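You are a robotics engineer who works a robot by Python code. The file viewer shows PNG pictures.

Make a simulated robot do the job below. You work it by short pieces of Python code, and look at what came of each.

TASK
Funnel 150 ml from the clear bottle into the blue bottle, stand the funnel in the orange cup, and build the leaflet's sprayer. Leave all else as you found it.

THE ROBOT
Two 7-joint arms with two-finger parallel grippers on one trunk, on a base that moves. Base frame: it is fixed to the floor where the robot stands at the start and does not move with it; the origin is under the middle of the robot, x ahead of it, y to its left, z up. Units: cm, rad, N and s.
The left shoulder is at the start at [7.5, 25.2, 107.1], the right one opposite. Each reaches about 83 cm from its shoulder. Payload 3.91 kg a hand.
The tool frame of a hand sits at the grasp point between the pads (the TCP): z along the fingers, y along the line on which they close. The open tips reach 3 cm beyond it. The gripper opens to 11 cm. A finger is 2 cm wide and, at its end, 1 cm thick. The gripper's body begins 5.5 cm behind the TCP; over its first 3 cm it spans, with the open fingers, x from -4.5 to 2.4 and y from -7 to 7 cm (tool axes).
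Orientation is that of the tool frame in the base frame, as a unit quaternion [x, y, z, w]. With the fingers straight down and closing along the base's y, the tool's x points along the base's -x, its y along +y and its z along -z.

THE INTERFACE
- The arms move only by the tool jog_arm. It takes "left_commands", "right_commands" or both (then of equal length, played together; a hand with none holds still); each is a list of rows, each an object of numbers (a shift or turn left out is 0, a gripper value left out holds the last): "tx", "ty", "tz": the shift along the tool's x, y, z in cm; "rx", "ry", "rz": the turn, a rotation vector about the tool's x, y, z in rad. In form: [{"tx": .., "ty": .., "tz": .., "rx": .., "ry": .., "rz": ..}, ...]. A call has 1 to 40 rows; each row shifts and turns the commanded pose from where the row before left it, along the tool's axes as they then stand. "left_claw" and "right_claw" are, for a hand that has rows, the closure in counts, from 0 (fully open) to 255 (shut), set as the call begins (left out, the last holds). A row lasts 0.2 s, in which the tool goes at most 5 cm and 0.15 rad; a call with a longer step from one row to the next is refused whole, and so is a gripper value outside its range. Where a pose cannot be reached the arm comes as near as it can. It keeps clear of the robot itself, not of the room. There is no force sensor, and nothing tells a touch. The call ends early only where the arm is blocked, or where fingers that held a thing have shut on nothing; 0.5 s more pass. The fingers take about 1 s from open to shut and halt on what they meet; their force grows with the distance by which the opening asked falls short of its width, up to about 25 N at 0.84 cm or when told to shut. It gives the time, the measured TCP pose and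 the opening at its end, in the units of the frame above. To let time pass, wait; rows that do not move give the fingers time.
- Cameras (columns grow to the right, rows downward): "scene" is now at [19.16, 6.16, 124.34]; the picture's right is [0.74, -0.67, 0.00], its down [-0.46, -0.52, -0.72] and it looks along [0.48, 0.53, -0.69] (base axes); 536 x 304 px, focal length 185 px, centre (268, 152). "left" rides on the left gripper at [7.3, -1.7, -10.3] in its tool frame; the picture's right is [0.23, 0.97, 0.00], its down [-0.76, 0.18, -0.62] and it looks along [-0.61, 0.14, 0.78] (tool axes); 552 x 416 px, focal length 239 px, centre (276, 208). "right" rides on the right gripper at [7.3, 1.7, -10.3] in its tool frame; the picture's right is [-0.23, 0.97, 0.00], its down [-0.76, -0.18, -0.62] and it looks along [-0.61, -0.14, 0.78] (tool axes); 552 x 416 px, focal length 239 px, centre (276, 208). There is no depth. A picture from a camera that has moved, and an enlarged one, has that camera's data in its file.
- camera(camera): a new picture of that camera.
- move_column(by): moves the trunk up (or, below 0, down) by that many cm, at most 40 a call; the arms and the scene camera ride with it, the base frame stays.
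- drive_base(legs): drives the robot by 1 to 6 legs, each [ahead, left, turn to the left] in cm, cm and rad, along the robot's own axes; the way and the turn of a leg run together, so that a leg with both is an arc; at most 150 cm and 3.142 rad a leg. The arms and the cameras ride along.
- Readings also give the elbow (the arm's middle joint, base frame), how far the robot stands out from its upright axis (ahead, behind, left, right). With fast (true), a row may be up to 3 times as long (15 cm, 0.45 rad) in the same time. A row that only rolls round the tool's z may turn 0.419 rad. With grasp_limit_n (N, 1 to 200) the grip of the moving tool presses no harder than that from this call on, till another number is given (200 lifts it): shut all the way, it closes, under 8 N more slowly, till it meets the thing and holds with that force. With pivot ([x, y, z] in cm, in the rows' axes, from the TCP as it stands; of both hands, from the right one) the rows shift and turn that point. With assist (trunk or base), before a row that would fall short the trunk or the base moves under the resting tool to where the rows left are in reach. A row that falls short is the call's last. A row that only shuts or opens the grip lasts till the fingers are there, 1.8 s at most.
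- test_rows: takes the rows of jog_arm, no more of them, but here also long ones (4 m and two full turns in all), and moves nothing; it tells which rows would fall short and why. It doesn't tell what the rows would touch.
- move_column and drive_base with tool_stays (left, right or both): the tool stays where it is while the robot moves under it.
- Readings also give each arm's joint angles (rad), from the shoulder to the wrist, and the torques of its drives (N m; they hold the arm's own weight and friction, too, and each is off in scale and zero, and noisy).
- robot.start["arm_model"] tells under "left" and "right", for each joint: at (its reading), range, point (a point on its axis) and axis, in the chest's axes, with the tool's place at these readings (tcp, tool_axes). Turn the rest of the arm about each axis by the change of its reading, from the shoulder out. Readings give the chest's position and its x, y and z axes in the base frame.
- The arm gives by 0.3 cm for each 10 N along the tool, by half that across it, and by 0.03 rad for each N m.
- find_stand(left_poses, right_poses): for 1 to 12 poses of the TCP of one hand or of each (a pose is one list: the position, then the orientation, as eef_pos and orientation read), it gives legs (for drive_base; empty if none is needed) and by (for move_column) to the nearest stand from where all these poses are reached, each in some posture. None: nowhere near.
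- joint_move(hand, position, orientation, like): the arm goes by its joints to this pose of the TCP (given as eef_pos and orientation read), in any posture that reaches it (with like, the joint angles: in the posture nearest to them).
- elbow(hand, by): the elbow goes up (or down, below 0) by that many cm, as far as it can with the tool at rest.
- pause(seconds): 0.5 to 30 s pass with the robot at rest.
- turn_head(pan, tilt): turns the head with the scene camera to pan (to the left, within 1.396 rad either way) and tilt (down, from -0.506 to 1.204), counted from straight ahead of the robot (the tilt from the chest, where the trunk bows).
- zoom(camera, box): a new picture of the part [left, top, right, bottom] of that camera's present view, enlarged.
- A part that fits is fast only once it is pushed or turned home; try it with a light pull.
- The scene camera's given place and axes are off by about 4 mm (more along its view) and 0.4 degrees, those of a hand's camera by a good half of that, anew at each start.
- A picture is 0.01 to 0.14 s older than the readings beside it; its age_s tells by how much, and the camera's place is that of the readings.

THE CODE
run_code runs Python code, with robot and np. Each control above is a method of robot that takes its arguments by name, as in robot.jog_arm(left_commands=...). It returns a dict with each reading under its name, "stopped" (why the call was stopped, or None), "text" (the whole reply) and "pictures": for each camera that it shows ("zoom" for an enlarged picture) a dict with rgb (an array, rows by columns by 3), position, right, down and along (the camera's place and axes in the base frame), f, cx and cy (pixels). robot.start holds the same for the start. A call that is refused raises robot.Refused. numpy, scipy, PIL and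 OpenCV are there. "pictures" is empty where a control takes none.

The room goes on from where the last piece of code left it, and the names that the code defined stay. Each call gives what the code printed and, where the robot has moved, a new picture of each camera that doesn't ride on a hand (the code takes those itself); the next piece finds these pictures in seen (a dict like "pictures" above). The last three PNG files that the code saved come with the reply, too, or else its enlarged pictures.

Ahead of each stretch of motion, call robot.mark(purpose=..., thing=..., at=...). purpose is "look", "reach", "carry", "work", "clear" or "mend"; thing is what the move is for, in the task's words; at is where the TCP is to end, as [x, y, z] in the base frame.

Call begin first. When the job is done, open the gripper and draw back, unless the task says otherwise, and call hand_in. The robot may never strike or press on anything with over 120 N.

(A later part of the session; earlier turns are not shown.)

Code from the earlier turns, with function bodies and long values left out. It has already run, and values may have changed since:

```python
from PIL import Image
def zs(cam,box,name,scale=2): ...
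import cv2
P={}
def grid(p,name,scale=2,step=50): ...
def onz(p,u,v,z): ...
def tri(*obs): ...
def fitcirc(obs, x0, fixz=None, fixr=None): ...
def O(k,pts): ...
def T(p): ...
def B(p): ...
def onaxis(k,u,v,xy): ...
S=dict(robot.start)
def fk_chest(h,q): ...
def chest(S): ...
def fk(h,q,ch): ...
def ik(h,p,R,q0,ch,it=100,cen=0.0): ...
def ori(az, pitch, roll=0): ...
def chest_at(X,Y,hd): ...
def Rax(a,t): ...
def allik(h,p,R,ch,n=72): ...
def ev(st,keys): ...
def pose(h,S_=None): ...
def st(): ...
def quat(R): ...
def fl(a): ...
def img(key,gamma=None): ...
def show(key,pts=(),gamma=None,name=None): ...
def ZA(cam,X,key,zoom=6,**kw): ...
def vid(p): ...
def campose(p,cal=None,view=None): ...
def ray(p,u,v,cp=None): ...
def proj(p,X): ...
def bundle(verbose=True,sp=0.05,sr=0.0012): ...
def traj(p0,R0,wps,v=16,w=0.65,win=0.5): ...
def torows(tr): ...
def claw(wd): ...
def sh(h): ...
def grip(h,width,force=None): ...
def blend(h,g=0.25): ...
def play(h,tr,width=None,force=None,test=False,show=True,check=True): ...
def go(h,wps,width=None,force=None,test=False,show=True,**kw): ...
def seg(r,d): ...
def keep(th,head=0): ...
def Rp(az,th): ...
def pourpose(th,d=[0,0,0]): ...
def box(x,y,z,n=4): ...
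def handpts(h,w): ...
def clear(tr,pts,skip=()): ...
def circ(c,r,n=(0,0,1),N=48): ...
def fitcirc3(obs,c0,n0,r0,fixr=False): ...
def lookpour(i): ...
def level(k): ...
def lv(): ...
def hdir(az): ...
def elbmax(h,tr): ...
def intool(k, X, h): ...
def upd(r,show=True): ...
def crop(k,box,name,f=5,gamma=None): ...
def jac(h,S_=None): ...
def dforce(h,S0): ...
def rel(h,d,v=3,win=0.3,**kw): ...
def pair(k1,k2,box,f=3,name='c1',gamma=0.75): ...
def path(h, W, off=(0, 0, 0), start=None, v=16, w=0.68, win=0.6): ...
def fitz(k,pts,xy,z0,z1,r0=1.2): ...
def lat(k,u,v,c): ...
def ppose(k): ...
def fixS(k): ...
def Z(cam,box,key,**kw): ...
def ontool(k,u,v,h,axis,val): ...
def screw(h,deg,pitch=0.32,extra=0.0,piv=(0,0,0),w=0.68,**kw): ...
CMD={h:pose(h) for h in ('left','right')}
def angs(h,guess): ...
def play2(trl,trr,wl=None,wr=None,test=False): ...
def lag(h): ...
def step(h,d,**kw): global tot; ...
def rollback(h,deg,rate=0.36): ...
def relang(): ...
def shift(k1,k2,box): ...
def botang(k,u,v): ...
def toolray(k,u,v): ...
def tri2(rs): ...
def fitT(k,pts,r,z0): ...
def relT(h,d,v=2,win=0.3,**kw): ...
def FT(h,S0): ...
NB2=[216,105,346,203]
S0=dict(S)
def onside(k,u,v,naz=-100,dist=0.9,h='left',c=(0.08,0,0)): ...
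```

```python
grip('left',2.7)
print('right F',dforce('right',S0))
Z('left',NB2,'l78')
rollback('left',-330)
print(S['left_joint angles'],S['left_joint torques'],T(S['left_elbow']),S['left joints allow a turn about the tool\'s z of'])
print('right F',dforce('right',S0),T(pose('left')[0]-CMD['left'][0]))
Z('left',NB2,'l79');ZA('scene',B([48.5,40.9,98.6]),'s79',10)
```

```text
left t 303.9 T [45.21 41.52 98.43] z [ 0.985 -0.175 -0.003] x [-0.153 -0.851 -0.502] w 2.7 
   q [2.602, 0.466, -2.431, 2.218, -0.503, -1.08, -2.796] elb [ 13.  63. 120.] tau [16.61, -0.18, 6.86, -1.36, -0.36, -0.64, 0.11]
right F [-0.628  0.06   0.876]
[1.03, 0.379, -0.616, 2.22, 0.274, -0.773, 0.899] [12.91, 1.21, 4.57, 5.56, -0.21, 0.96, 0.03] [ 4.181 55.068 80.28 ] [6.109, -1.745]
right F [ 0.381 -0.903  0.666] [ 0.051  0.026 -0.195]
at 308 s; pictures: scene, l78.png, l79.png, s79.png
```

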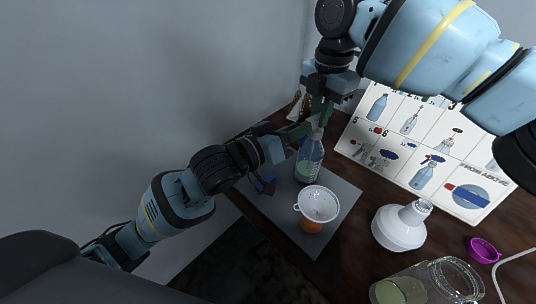

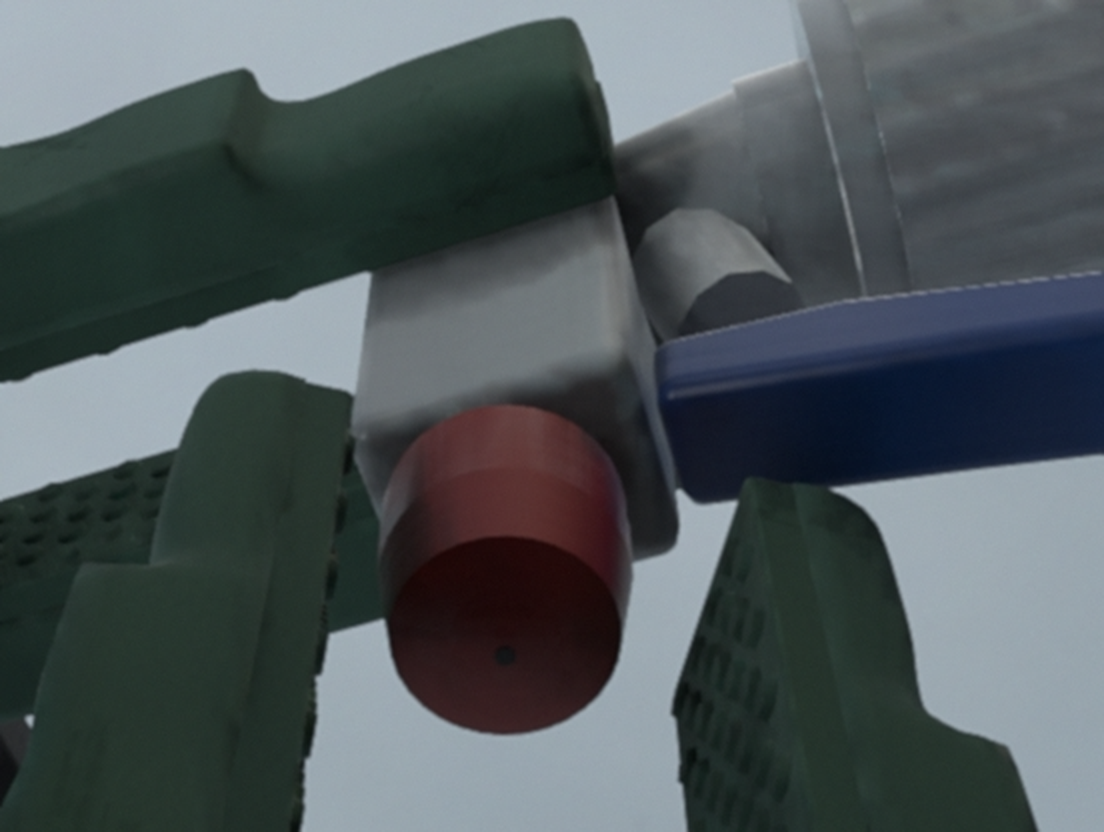

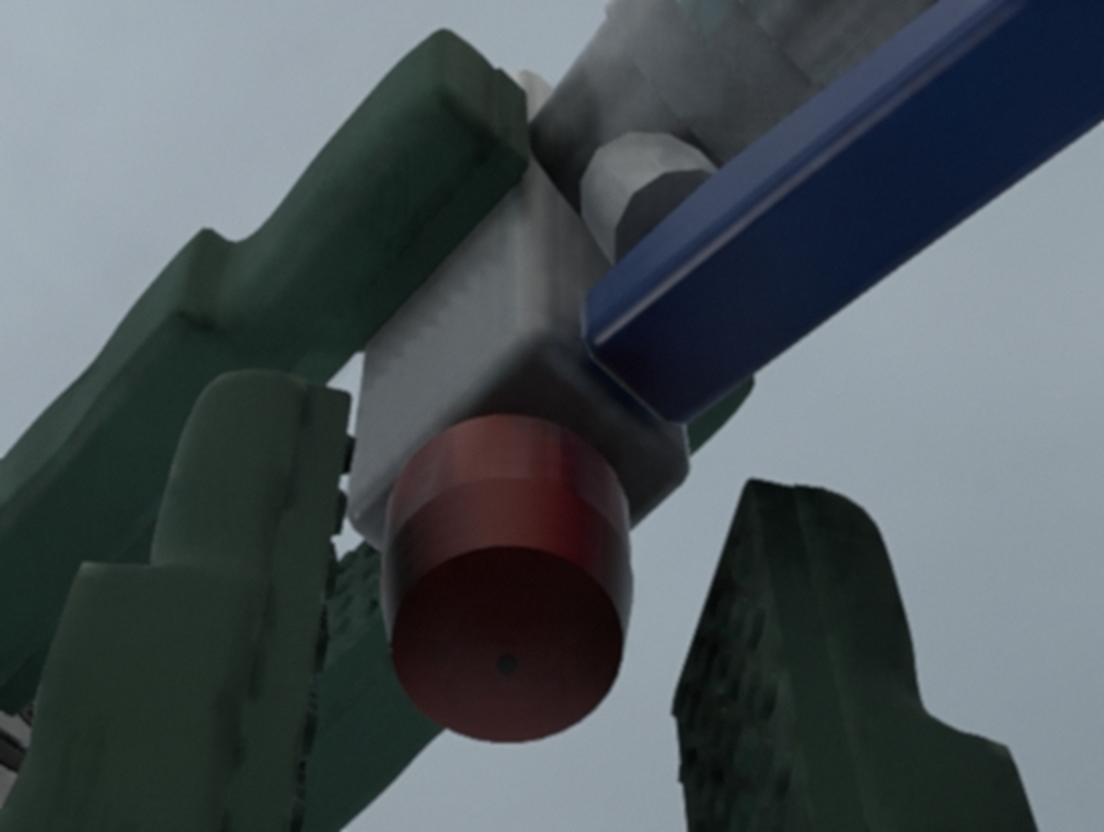

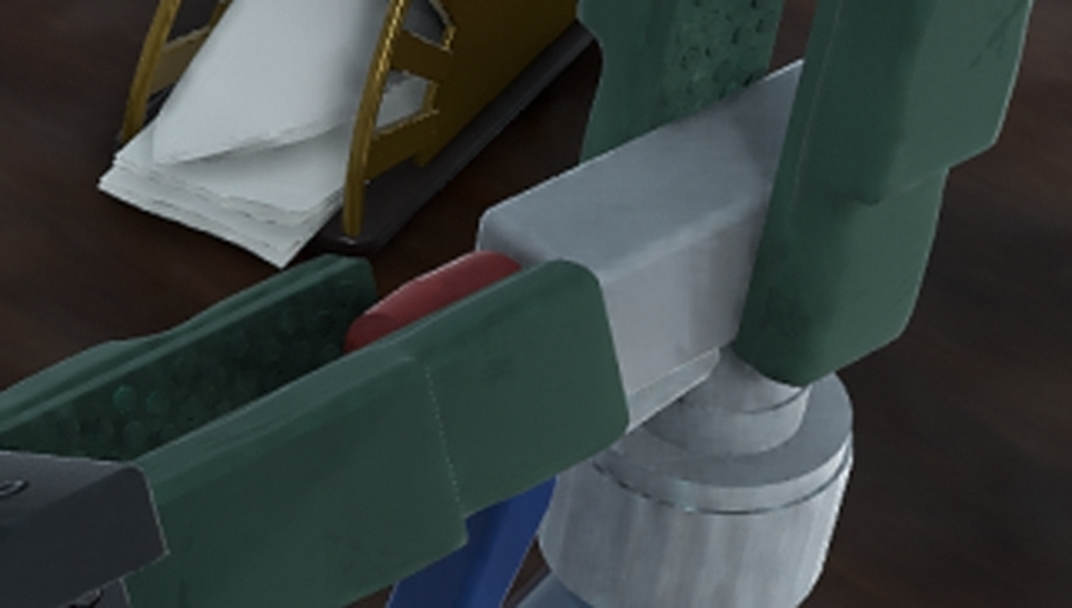

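```python
relT('left',[-0.07,-0.08,-0.15],show=False)
grip('left',0)
S1=dict(S)
Z('left',NB2,'l80')
for i in range(3):
    step('left',75,pitch=0.22,piv=(0.05,0,0))
    print(S['left_joint torques'],'right F',dforce('right',S0),S['right_joint torques'])
    if abs(S['left_joint torques'][6]-0.06)>0.1 or lag('left')>0.8: break
Z('left',NB2,'l81');ZA('scene',B([48.5,40.9,98.6]),'s81',10)
```

```text
left t 313.1 T [45.09 41.54 98.46] z [ 0.985 -0.172 -0.004] x [-0.089 -0.49  -0.867] w 1.66 
   q [1.03, 0.379, -0.614, 2.225, 0.272, -0.78, 0.901] elb [ 4. 55. 80.] tau [13.42, 0.58, 4.53, 5.69, -0.11, 1.12, 0.09]
425 tau7 0.0 q7 0.204 lag 0.18 w 1.71 1.66 F [ 0.385 -0.473  1.303] dp [ 0.12  0.05 -0.28]
[15.06, 2.48, 6.91, 4.37, -0.42, 0.87, 0.0] right F [2.297 0.614 0.256] [19.04, 0.67, 5.9, -1.24, -0.23, 0.12, 0.04]
500 tau7 0.03 q7 -0.627 lag -0.38 w 1.71 1.66 F [ 4.096 -0.192  1.848] dp [-0.   -0.11 -0.12]
[15.51, 0.72, 7.66, 3.52, -0.56, 0.53, 0.03] right F [3.64  1.249 0.609] [19.31, 1.74, 5.95, -1.4, -0.47, 0.27, 0.07]
575 tau7 0.02 q7 -1.529 lag 0.05 w 1.71 1.66 F [8.895 1.614 2.751] dp [ 0.05  0.05 -0.08]
[16.25, 0.46, 8.24, 1.38, -0.62, -0.19, 0.02] right F [3.083 0.374 0.262] [18.96, 1.57, 5.95, -1.39, -0.38, 0.09, -0.02]
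at 322 s; pictures: scene, l80.png, l81.png, s81.png
```

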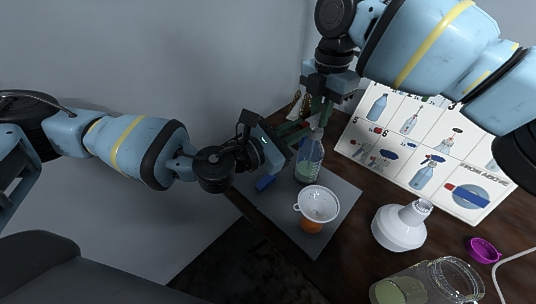

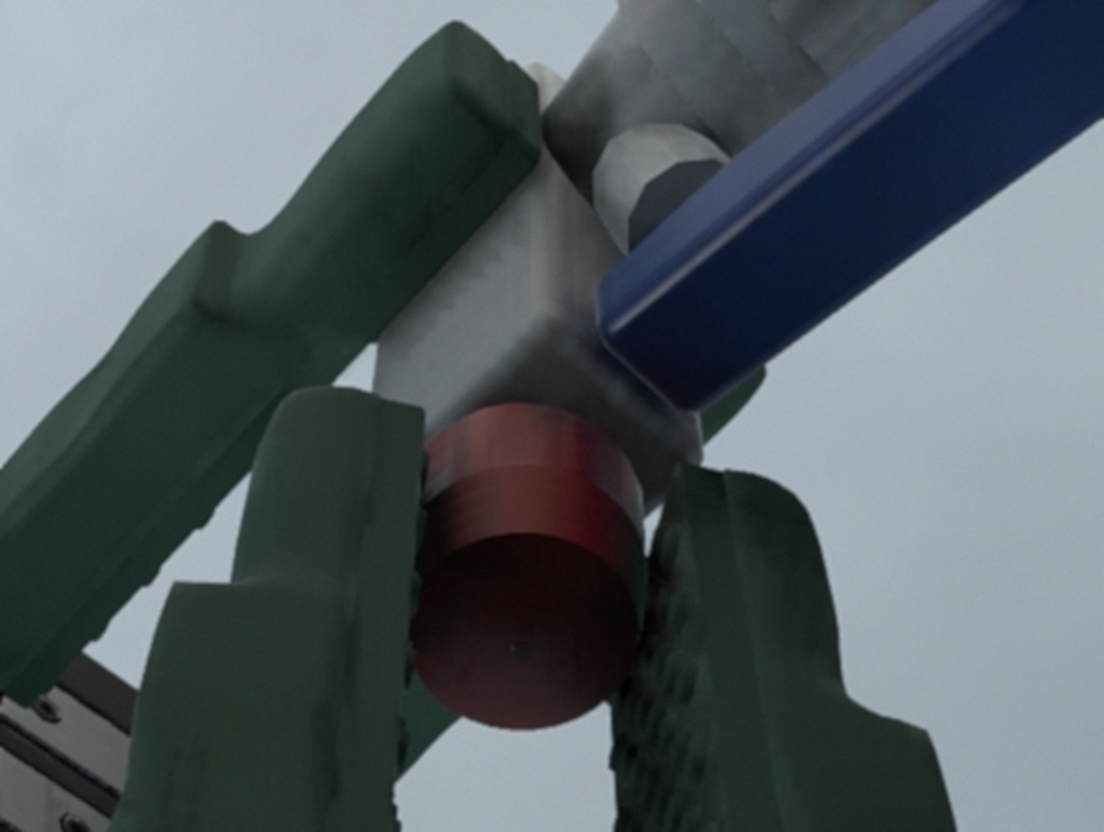

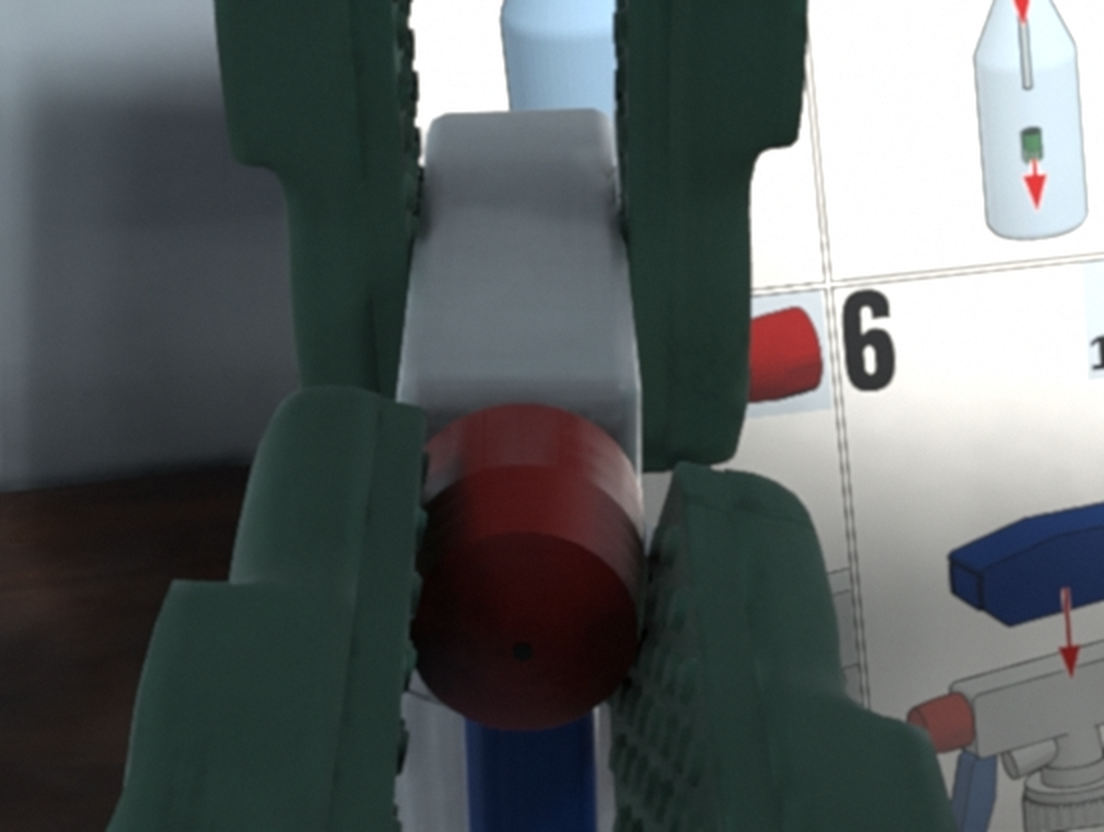

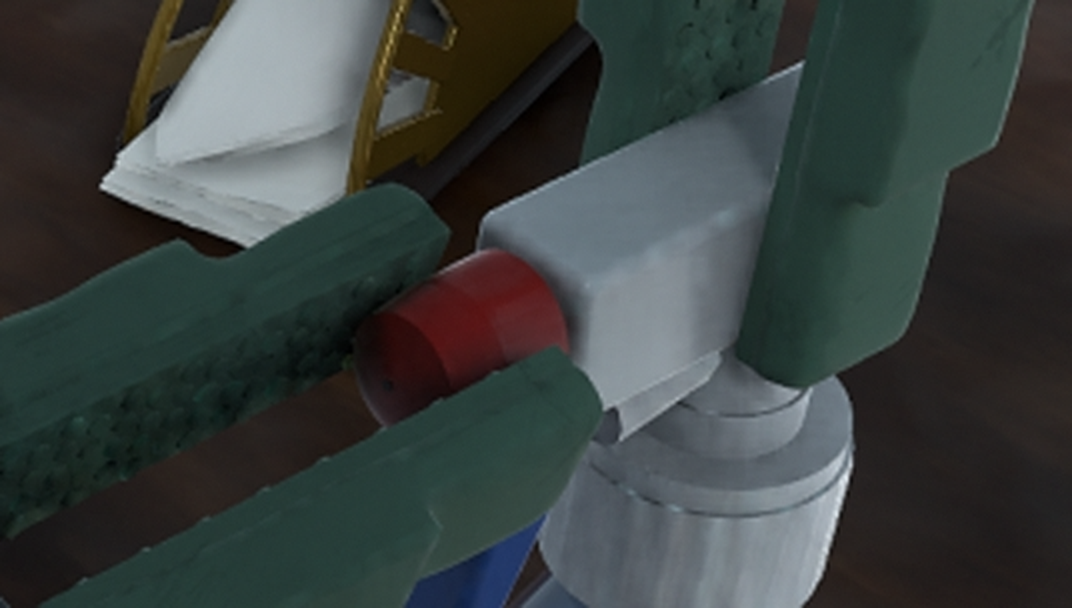

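```python
print(S['left joints allow a turn about the tool\'s z of'])
for i in range(2):
    step('left',55,pitch=0.25,piv=(0.0,0,0))
    print(S['left_joint torques'],'right F',dforce('right',S0),S['right_joint torques'],S['left joints allow a turn about the tool\'s z of'])
    if abs(S['left_joint torques'][6]-0.04)>0.1 or lag('left')>0.8: break
Z('left',NB2,'l82');ZA('scene',B([48.5,40.9,98.6]),'s82',10)
```

```text
[2.094, -5.585]
630 tau7 0.04 q7 -2.201 lag -0.01 w 1.71 1.66 F [5.769 3.07  1.857] dp [-0.01  0.08 -0.08]
[15.64, -0.15, 6.33, 1.11, -0.44, -0.33, 0.04] right F [4.504 0.406 0.285] [19.1, 2.69, 5.79, -1.12, -0.7, 0.12, 0.05] [1.222, -6.283]
685 tau7 0.04 q7 -2.841 lag 0.31 w 1.71 1.66 F [8.692 4.011 1.364] dp [-0.11  0.01 -0.06]
[15.42, -0.18, 4.97, -0.46, -0.1, -0.33, 0.04] right F [ 3.22  -0.597  1.452] [19.48, 1.75, 6.23, -1.59, -0.42, -0.1, -0.06] [0.175, -6.283]
at 330 s; pictures: scene, l82.png, s82.png
```

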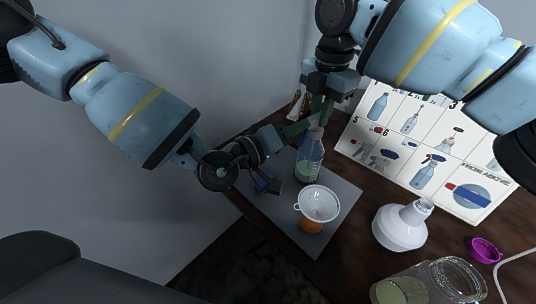

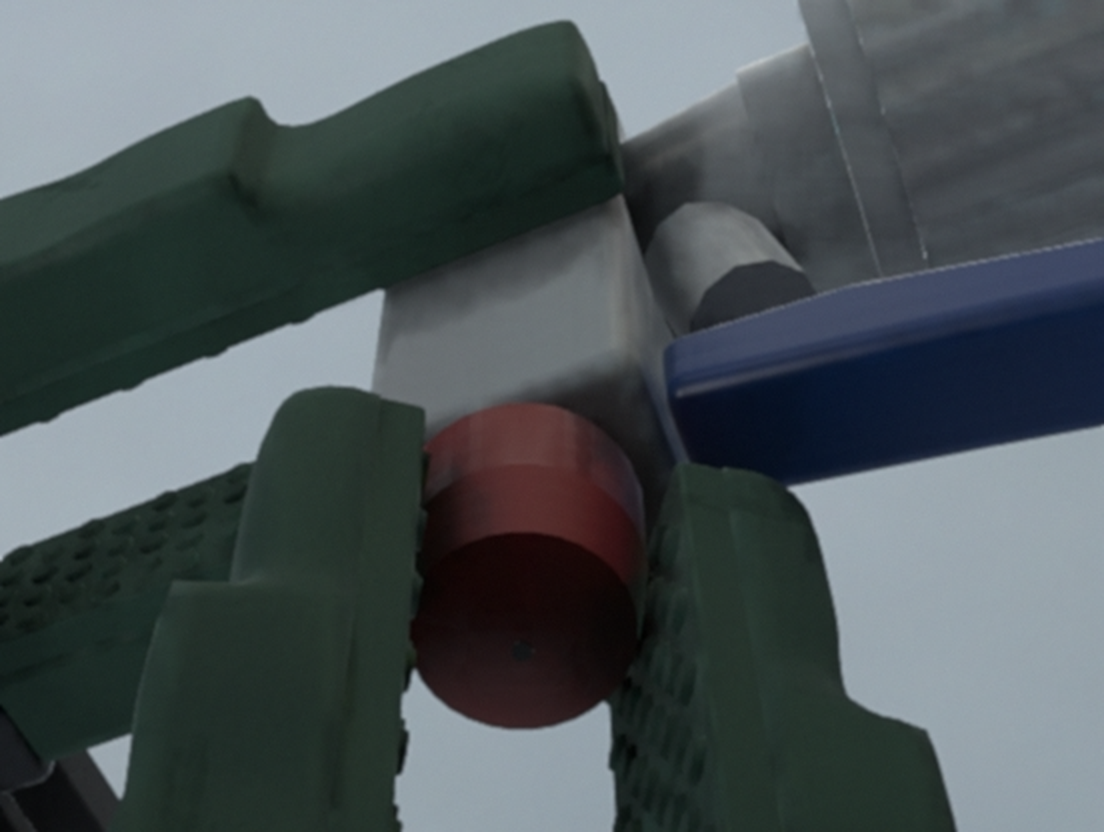

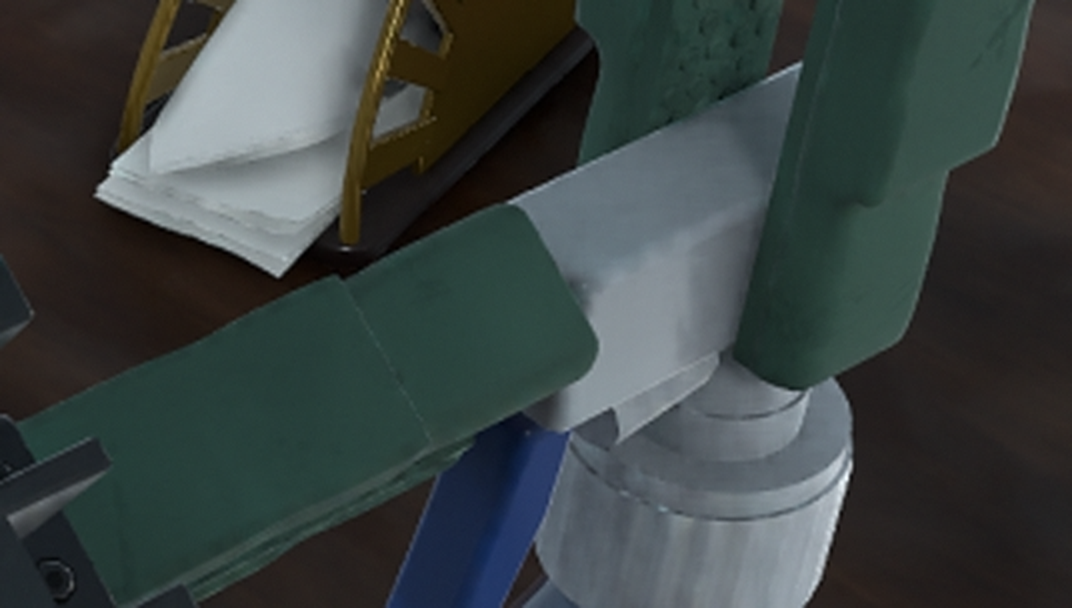

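```python
D={'l74':((660,347),(525,637)),'l77':((685,385),(523,637)),'l78':((668,394),(506,655)),'l79':((594,347),(507,664)),'l80':((609,334),(522,651)),'l82':((676,392),(524,651))}
for k,(a,b) in D.items():
    print(k,onside(k,*a,dist=0.6),ontool(k,*b,'left',0,0.08),T(pose('left',P[k]['S'])[0]).round(2),T(pose('right',P[k]['S'])[0]).round(2),P[k]['S']['chest position'])
Z('left',[250,130,310,190],'l83',gamma=0.7)
```

```text
l74 (array([1.45, 0.68, 3.79]), np.float64(-1.41)) [ 0.08 -0.    1.73] [44.73 41.52 98.46] [ 52.61  40.32 100.14] [1.94, 15.48, 108.27]
l77 (array([1.29, 0.91, 3.6 ]), np.float64(-1.37)) [ 0.08 -0.02  1.73] [45.06 41.45 98.6 ] [ 52.7   40.18 100.34] [1.96, 15.49, 108.27]
l78 (array([1.24, 0.79, 3.5 ]), np.float64(-1.27)) [ 0.08 -0.13  1.46] [45.08 41.49 98.5 ] [ 52.58  40.2  100.33] [1.98, 15.49, 108.27]
l79 (array([1.54, 0.15, 3.31]), np.float64(-1.35)) [ 0.08 -0.13  1.35] [45.03 41.55 98.6 ] [ 52.54  40.25 100.32] [1.95, 15.5, 108.25]
l80 (array([1.68, 0.22, 3.26]), np.float64(-1.52)) [ 0.08 -0.02  1.55] [44.96 41.5  98.59] [ 52.54  40.22 100.32] [1.97, 15.5, 108.25]
l82 (array([1.36, 0.8 , 3.28]), np.float64(-1.39)) [ 0.08 -0.01  1.55] [45.11 41.49 98.61] [ 52.44  40.24 100.21] [1.86, 15.73, 108.06]
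at 334 s; pictures: l83.png
```

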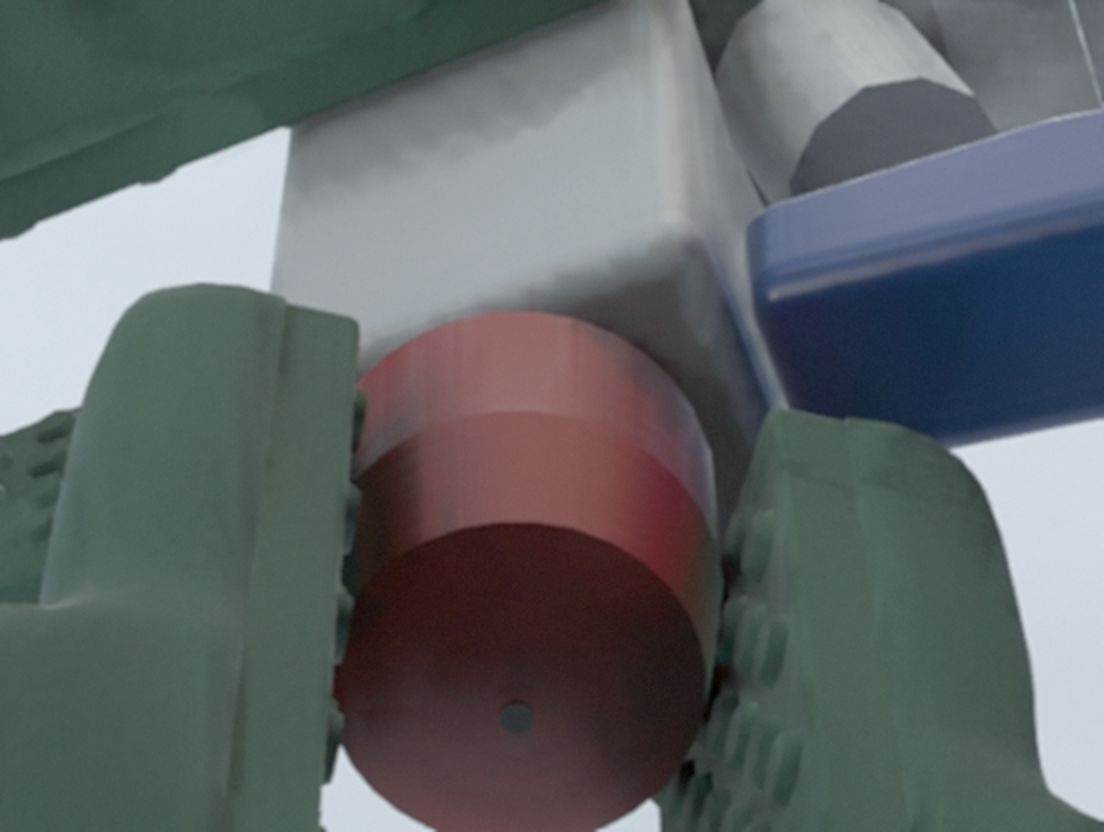

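```python
grip('left',2.7)
Z('left',NB2,'l84')
rollback('left',-300)
print(S['left_joint angles'],S['left_joint torques'],T(S['left_elbow']),S['left joints allow a turn about the tool\'s z of'])
print('right F',dforce('right',S0),T(pose('left')[0]-CMD['left'][0]))
Z('left',NB2,'l85');ZA('scene',B([48.5,40.9,98.6]),'s85',10)
```

```text
left t 338.1 T [45.01 41.4  98.26] z [ 0.985 -0.174 -0.001] x [-0.143 -0.808 -0.572] w 2.74 
   q [2.634, 0.443, -2.459, 2.224, -0.503, -1.098, -2.843] elb [ 13.  62. 120.] tau [16.87, 0.69, 6.53, -1.18, -0.35, -0.66, 0.11]
[1.169, 0.529, -0.791, 2.224, 0.145, -0.731, 0.59] [13.57, 1.63, 6.24, 4.84, -0.27, 0.73, 0.08] [ 3.76  59.953 84.24 ] [5.411, -2.269]
right F [-0.201 -0.3    0.779] [-0.208  0.034 -0.094]
at 342 s; pictures: scene, l84.png, l85.png, s85.png
```

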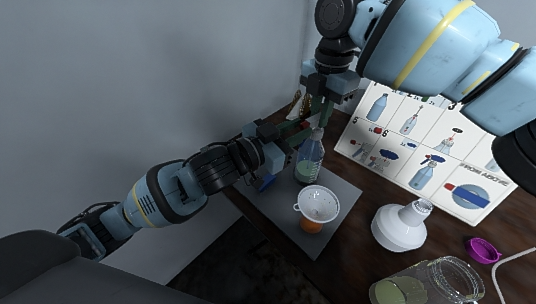

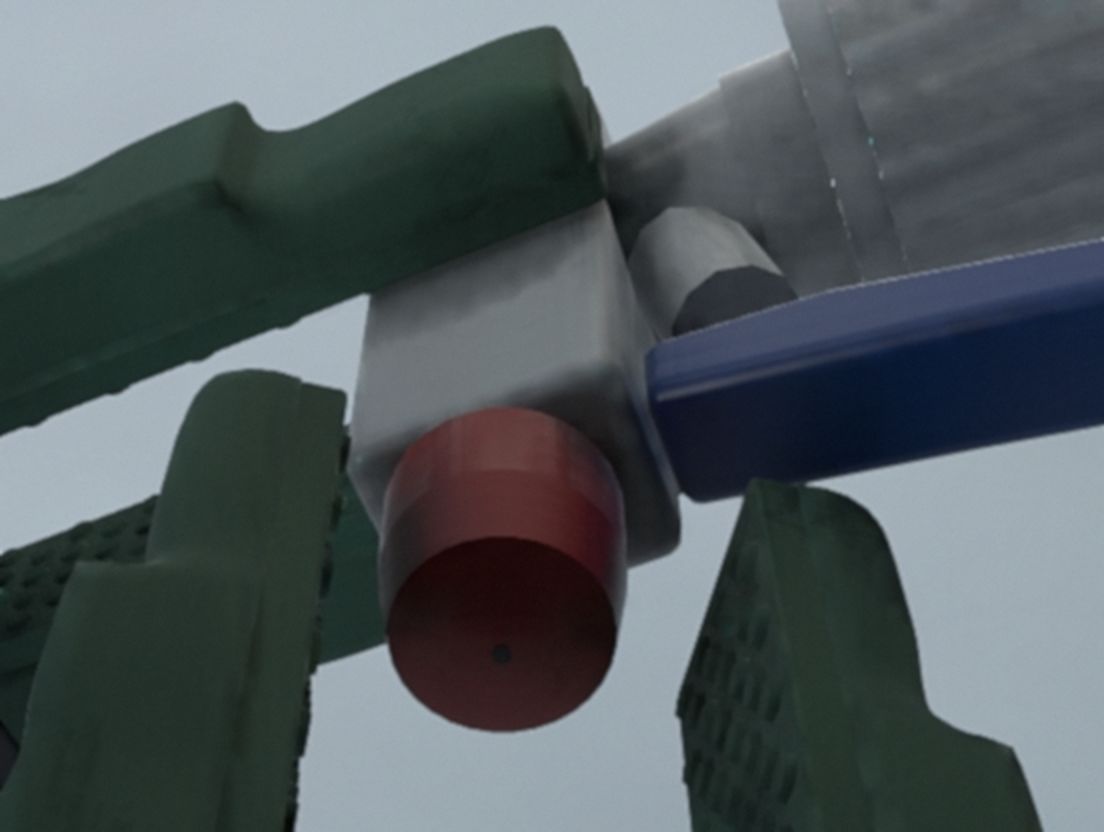

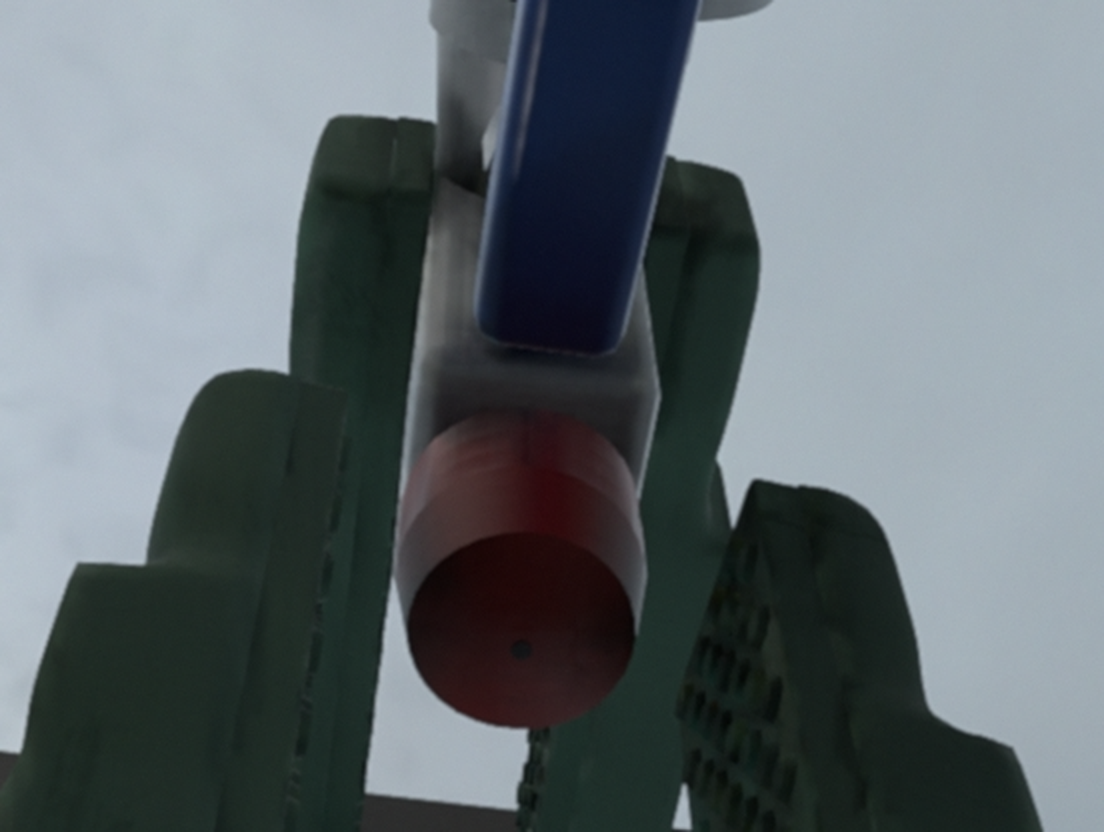

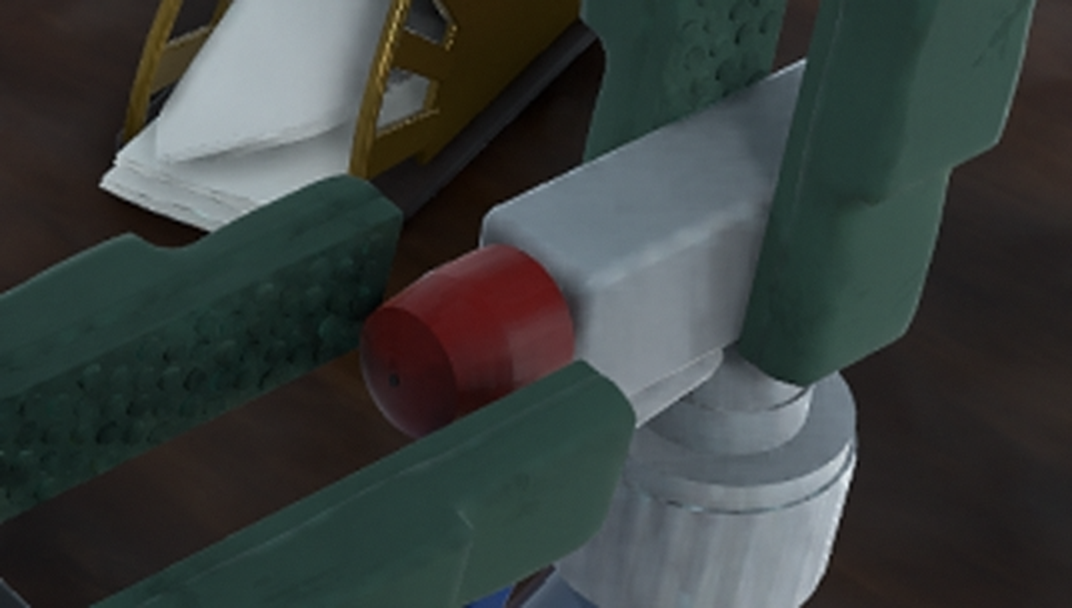

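```python
grip('left',0)
S1=dict(S)
Z('left',NB2,'l86')
for i in range(3):
    step('left',50,pitch=0.18,piv=(0.0,0,0))
    print(S['left_joint torques'],'right F',dforce('right',S1),S['right_joint torques'])
    if abs(S['left_joint torques'][6]-0.03)>0.09 or lag('left')>0.8: break
Z('left',NB2,'l87');ZA('scene',B([48.5,40.9,98.6]),'s87',10)
```

```text
left t 346.6 T [44.94 41.48 98.55] z [ 0.985 -0.171 -0.005] x [ 0.01   0.089 -0.996] w 1.7 
   q [1.169, 0.529, -0.792, 2.224, 0.141, -0.733, 0.588] elb [ 4. 60. 84.] tau [13.93, 1.88, 5.78, 4.95, -0.22, 0.91, 0.07]
735 tau7 -0.07 q7 0.113 lag 0.05 w 1.71 1.67 F [ 1.36  -0.702 -0.692] dp [-0.22  0.05 -0.06]
[14.15, 2.57, 6.01, 3.72, -0.25, 0.69, -0.07] right F [ 0.504  0.837 -0.7  ] [18.64, 0.38, 6.42, -0.61, 0.05, 0.27, 0.06]
at 349 s; pictures: scene, l86.png, l87.png, s87.png
```

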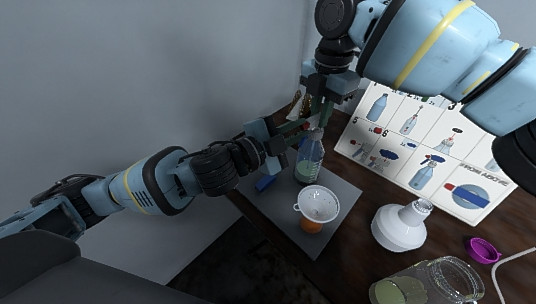

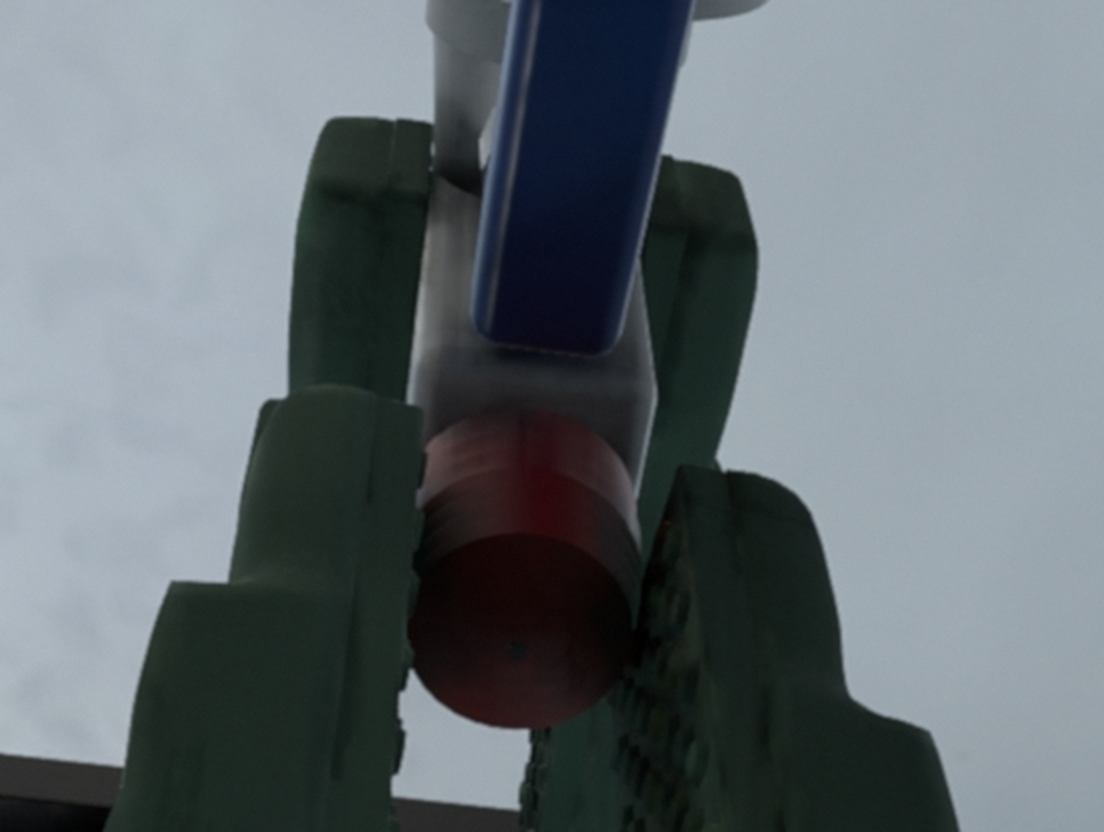

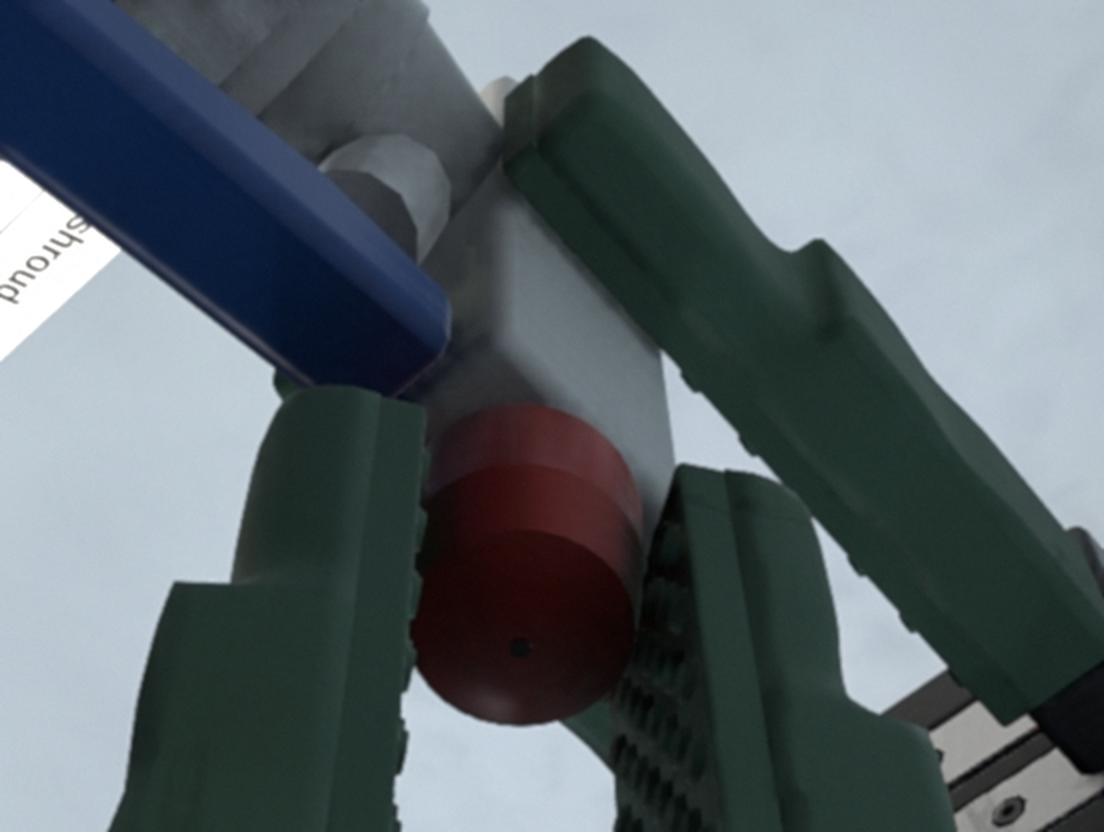

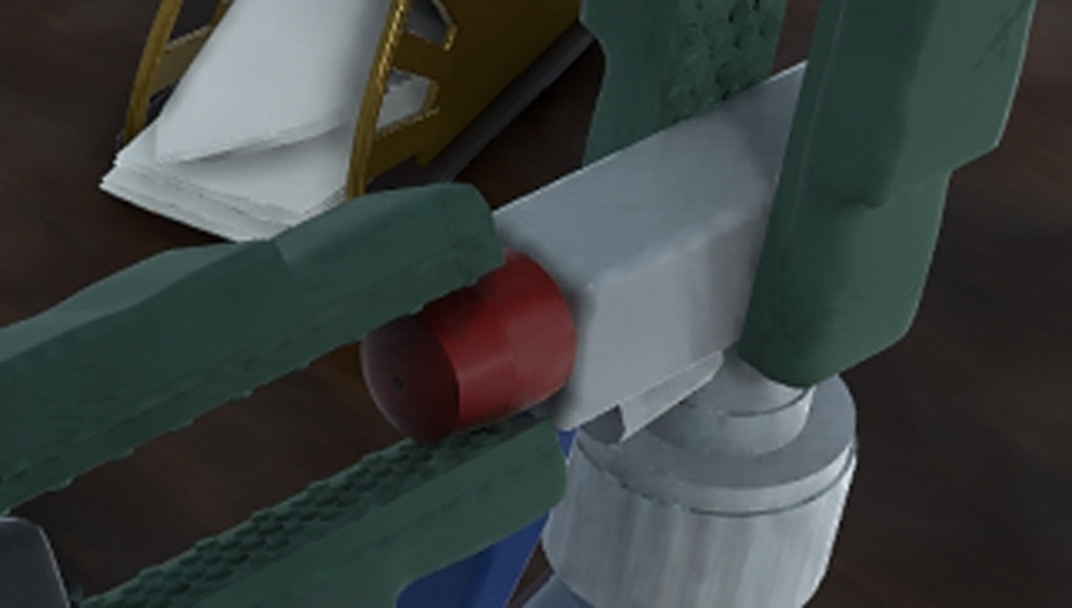

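```python
for i in range(2):
    step('left',20,pitch=0.1,piv=(0.0,0,0))
    print(S['left_joint torques'],'right F',dforce('right',S1),S['right_joint torques'])
    ZA('scene',B([48.0,40.9,98.6]),'s88_%d'%i,20,gamma=0.6)
    if abs(S['left_joint torques'][6]-0.03)>0.25 : break
Z('left',NB2,'l88')
```

```text
755 tau7 -0.19 q7 -0.103 lag 0.11 w 1.71 1.68 F [ 2.968 -0.119 -1.06 ] dp [-0.23  0.05 -0.05]
[13.79, 2.53, 6.12, 3.01, -0.31, 0.55, -0.19] right F [0.65  0.78  0.078] [19.25, -0.01, 6.36, -0.67, 0.02, 0.26, 0.07]
775 tau7 -0.08 q7 -0.333 lag 0.01 w 1.71 1.68 F [ 1.666  1.393 -1.916] dp [-0.26  0.   -0.04]
[13.79, 2.71, 6.05, 2.88, -0.1, 0.23, -0.08] right F [ 0.198  0.291 -0.104] [19.13, 0.62, 6.24, -0.88, 0.16, 0.18, -0.01]
at 356 s; pictures: scene, s88_0.png, s88_1.png, l88.png
```

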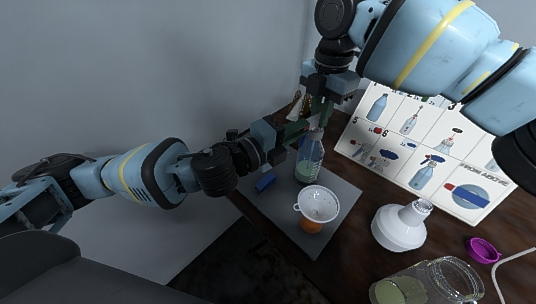

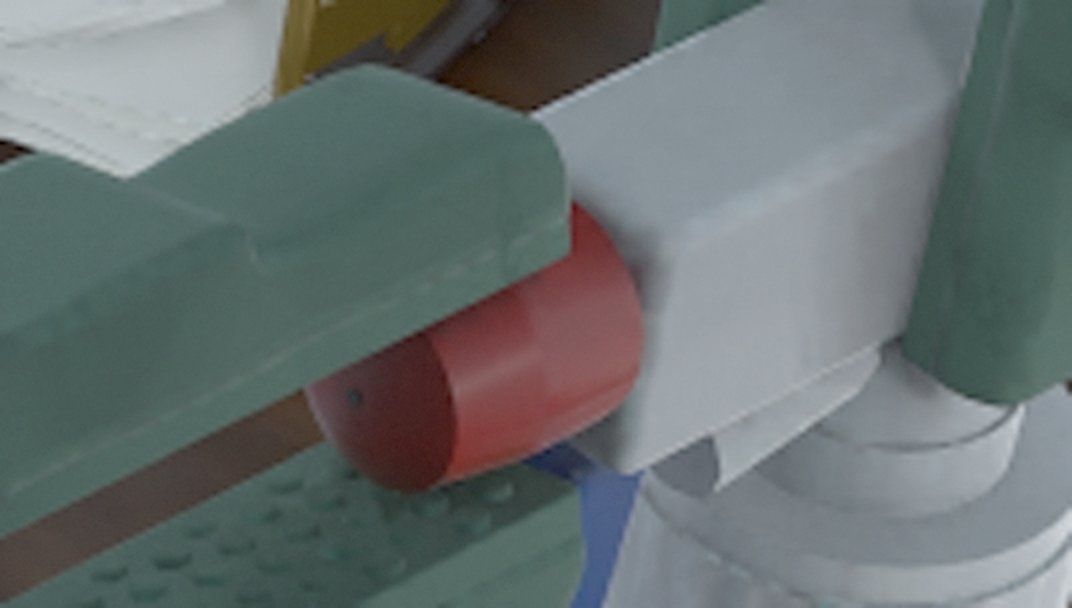

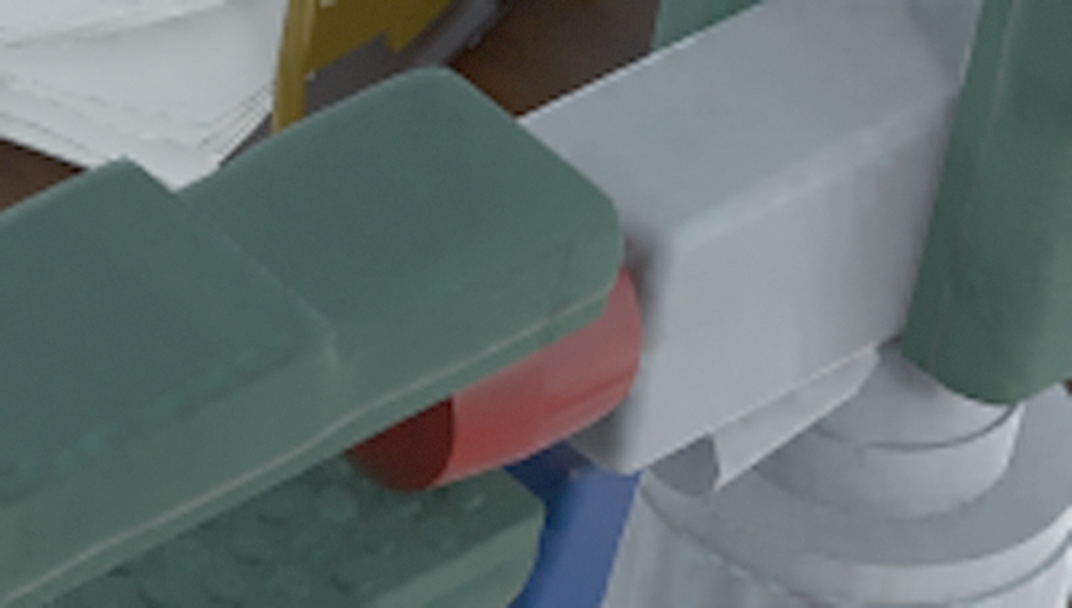

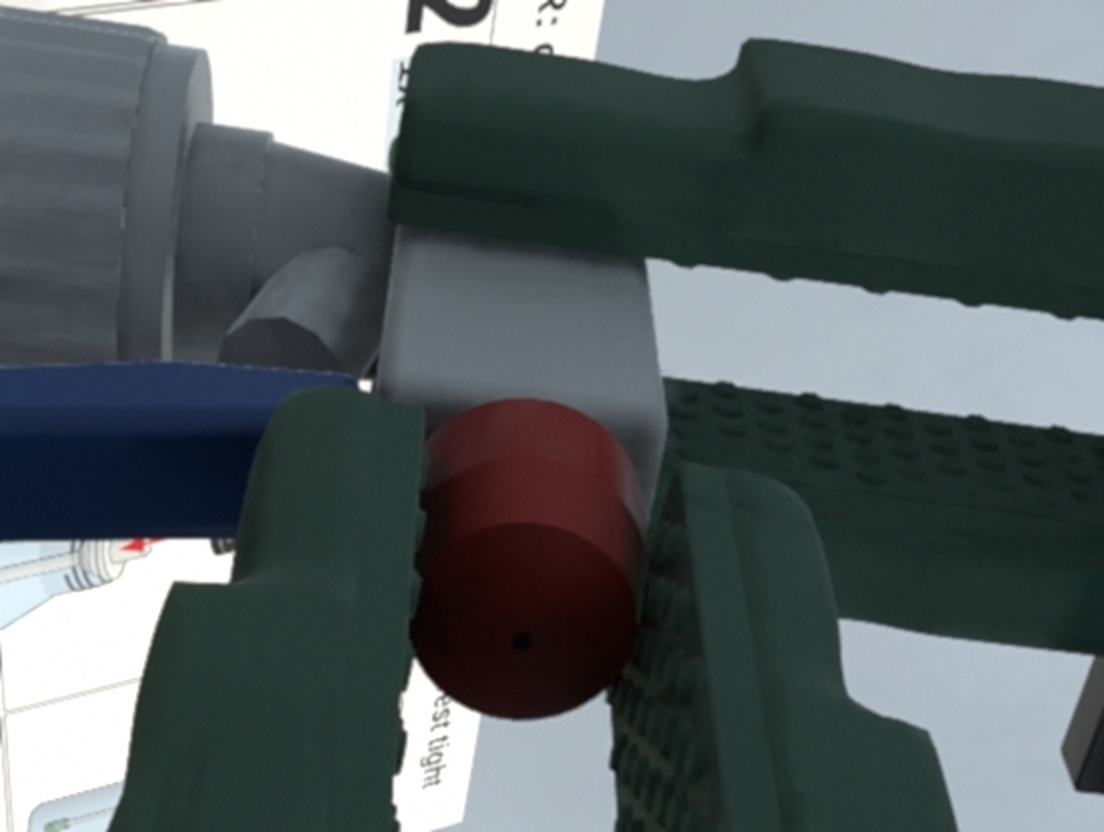

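```python
def enh(k,box,f=3,ch=0):
    a=np.array(img(k).crop(box)).astype('float32')[...,ch]
    a=cv2.GaussianBlur(a,(0,0),1.5)-cv2.GaussianBlur(a,(0,0),8)
    return cv2.resize(np.clip(128+a*25,0,255).astype('uint8'),None,fx=f,fy=f,interpolation=cv2.INTER_CUBIC)
Image.fromarray(np.hstack([enh(k,(420,220,660,500),2) for k in ('s88_0','s88_1')])).save('c1.png')
Image.fromarray(np.hstack([enh(k,(400,390,660,740),1.5) for k in ('l80','l81','l82','l86','l87','l88')])).save('c2.png')
ts=[]
for i in range(12):
    r=robot.camera(camera='left'); ts.append(r.get('left_joint torques'))
print(ts[:3]); 
if ts[0] is not None: print(np.mean(ts,0),np.std(ts,0))
for k in ('l77','l81','l82','l83','l85','l86','l87','s87','s88_0','s88_1','l88'): print(k,P[k]['S']['left_joint torques'][6],P[k]['S']['right_joint torques'][4:])
```

```text
[None, None, None]
l77 0.02 [0.69, -0.14, 0.0]
l81 0.02 [-0.38, 0.09, -0.02]
l82 0.04 [-0.42, -0.1, -0.06]
l83 0.04 [-0.42, -0.1, -0.06]
l85 0.08 [0.22, -0.08, -0.02]
l86 0.07 [0.15, 0.12, 0.0]
l87 -0.07 [0.05, 0.27, 0.06]
s87 -0.07 [0.05, 0.27, 0.06]
s88_0 -0.19 [0.02, 0.26, 0.07]
s88_1 -0.08 [0.16, 0.18, -0.01]
l88 -0.08 [0.16, 0.18, -0.01]
at 360 s; pictures: c1.png
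```

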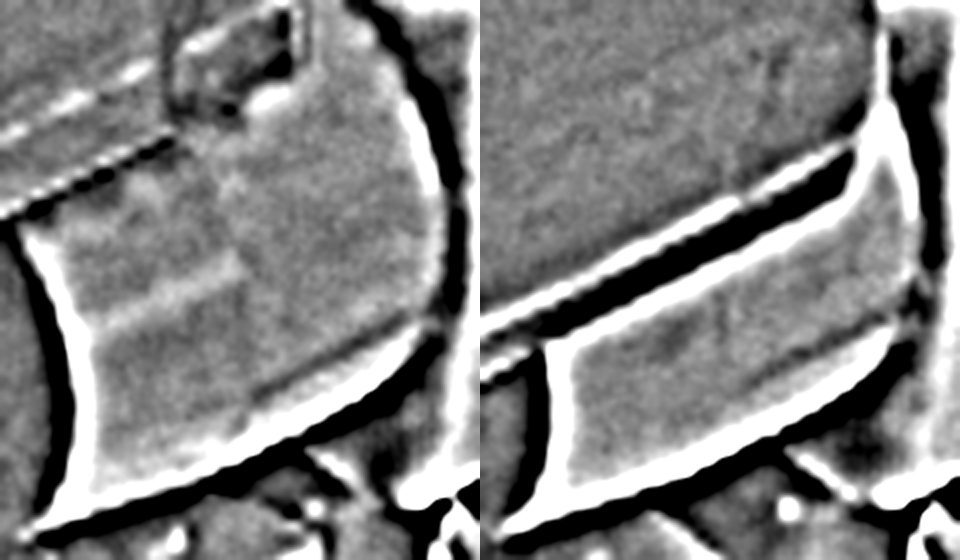

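```python
NB3=[254,150,302,192]
Z('left',NB3,'l89a',gamma=0.45)
step('left',25,pitch=0.1,extra=0.08,piv=(0.0,0,0))
print(S['left_joint torques'],'right F',dforce('right',S1),S['right_joint torques'])
Z('left',NB3,'l89b',gamma=0.45)
step('left',25,pitch=0.1,piv=(0.0,0,0))
print(S['left_joint torques'],'right F',dforce('right',S1),S['right_joint torques'])
Z('left',NB3,'l89c',gamma=0.45)
```

```text
800 tau7 -0.2 q7 -0.604 lag 0.28 w 1.71 1.66 F [10.21   1.27  -0.622] dp [-0.15  0.04 -0.02]
[14.19, 1.55, 7.23, 0.91, -0.38, 0.05, -0.2] right F [-1.796  0.344  0.267] [18.95, 0.03, 6.91, 0.1, 0.47, 0.15, -0.04]
825 tau7 -0.05 q7 -0.915 lag 0.15 w 1.71 1.65 F [6.433 3.094 1.757] dp [-0.18  0.   -0.03]
[15.69, 1.75, 7.97, 1.62, -0.56, -0.24, -0.05] right F [-0.69  -0.258 -0.19 ] [18.78, 0.92, 6.56, -0.34, 0.28, 0.06, -0.07]
at 367 s; pictures: scene, l89a.png, l89b.png, l89c.png
```

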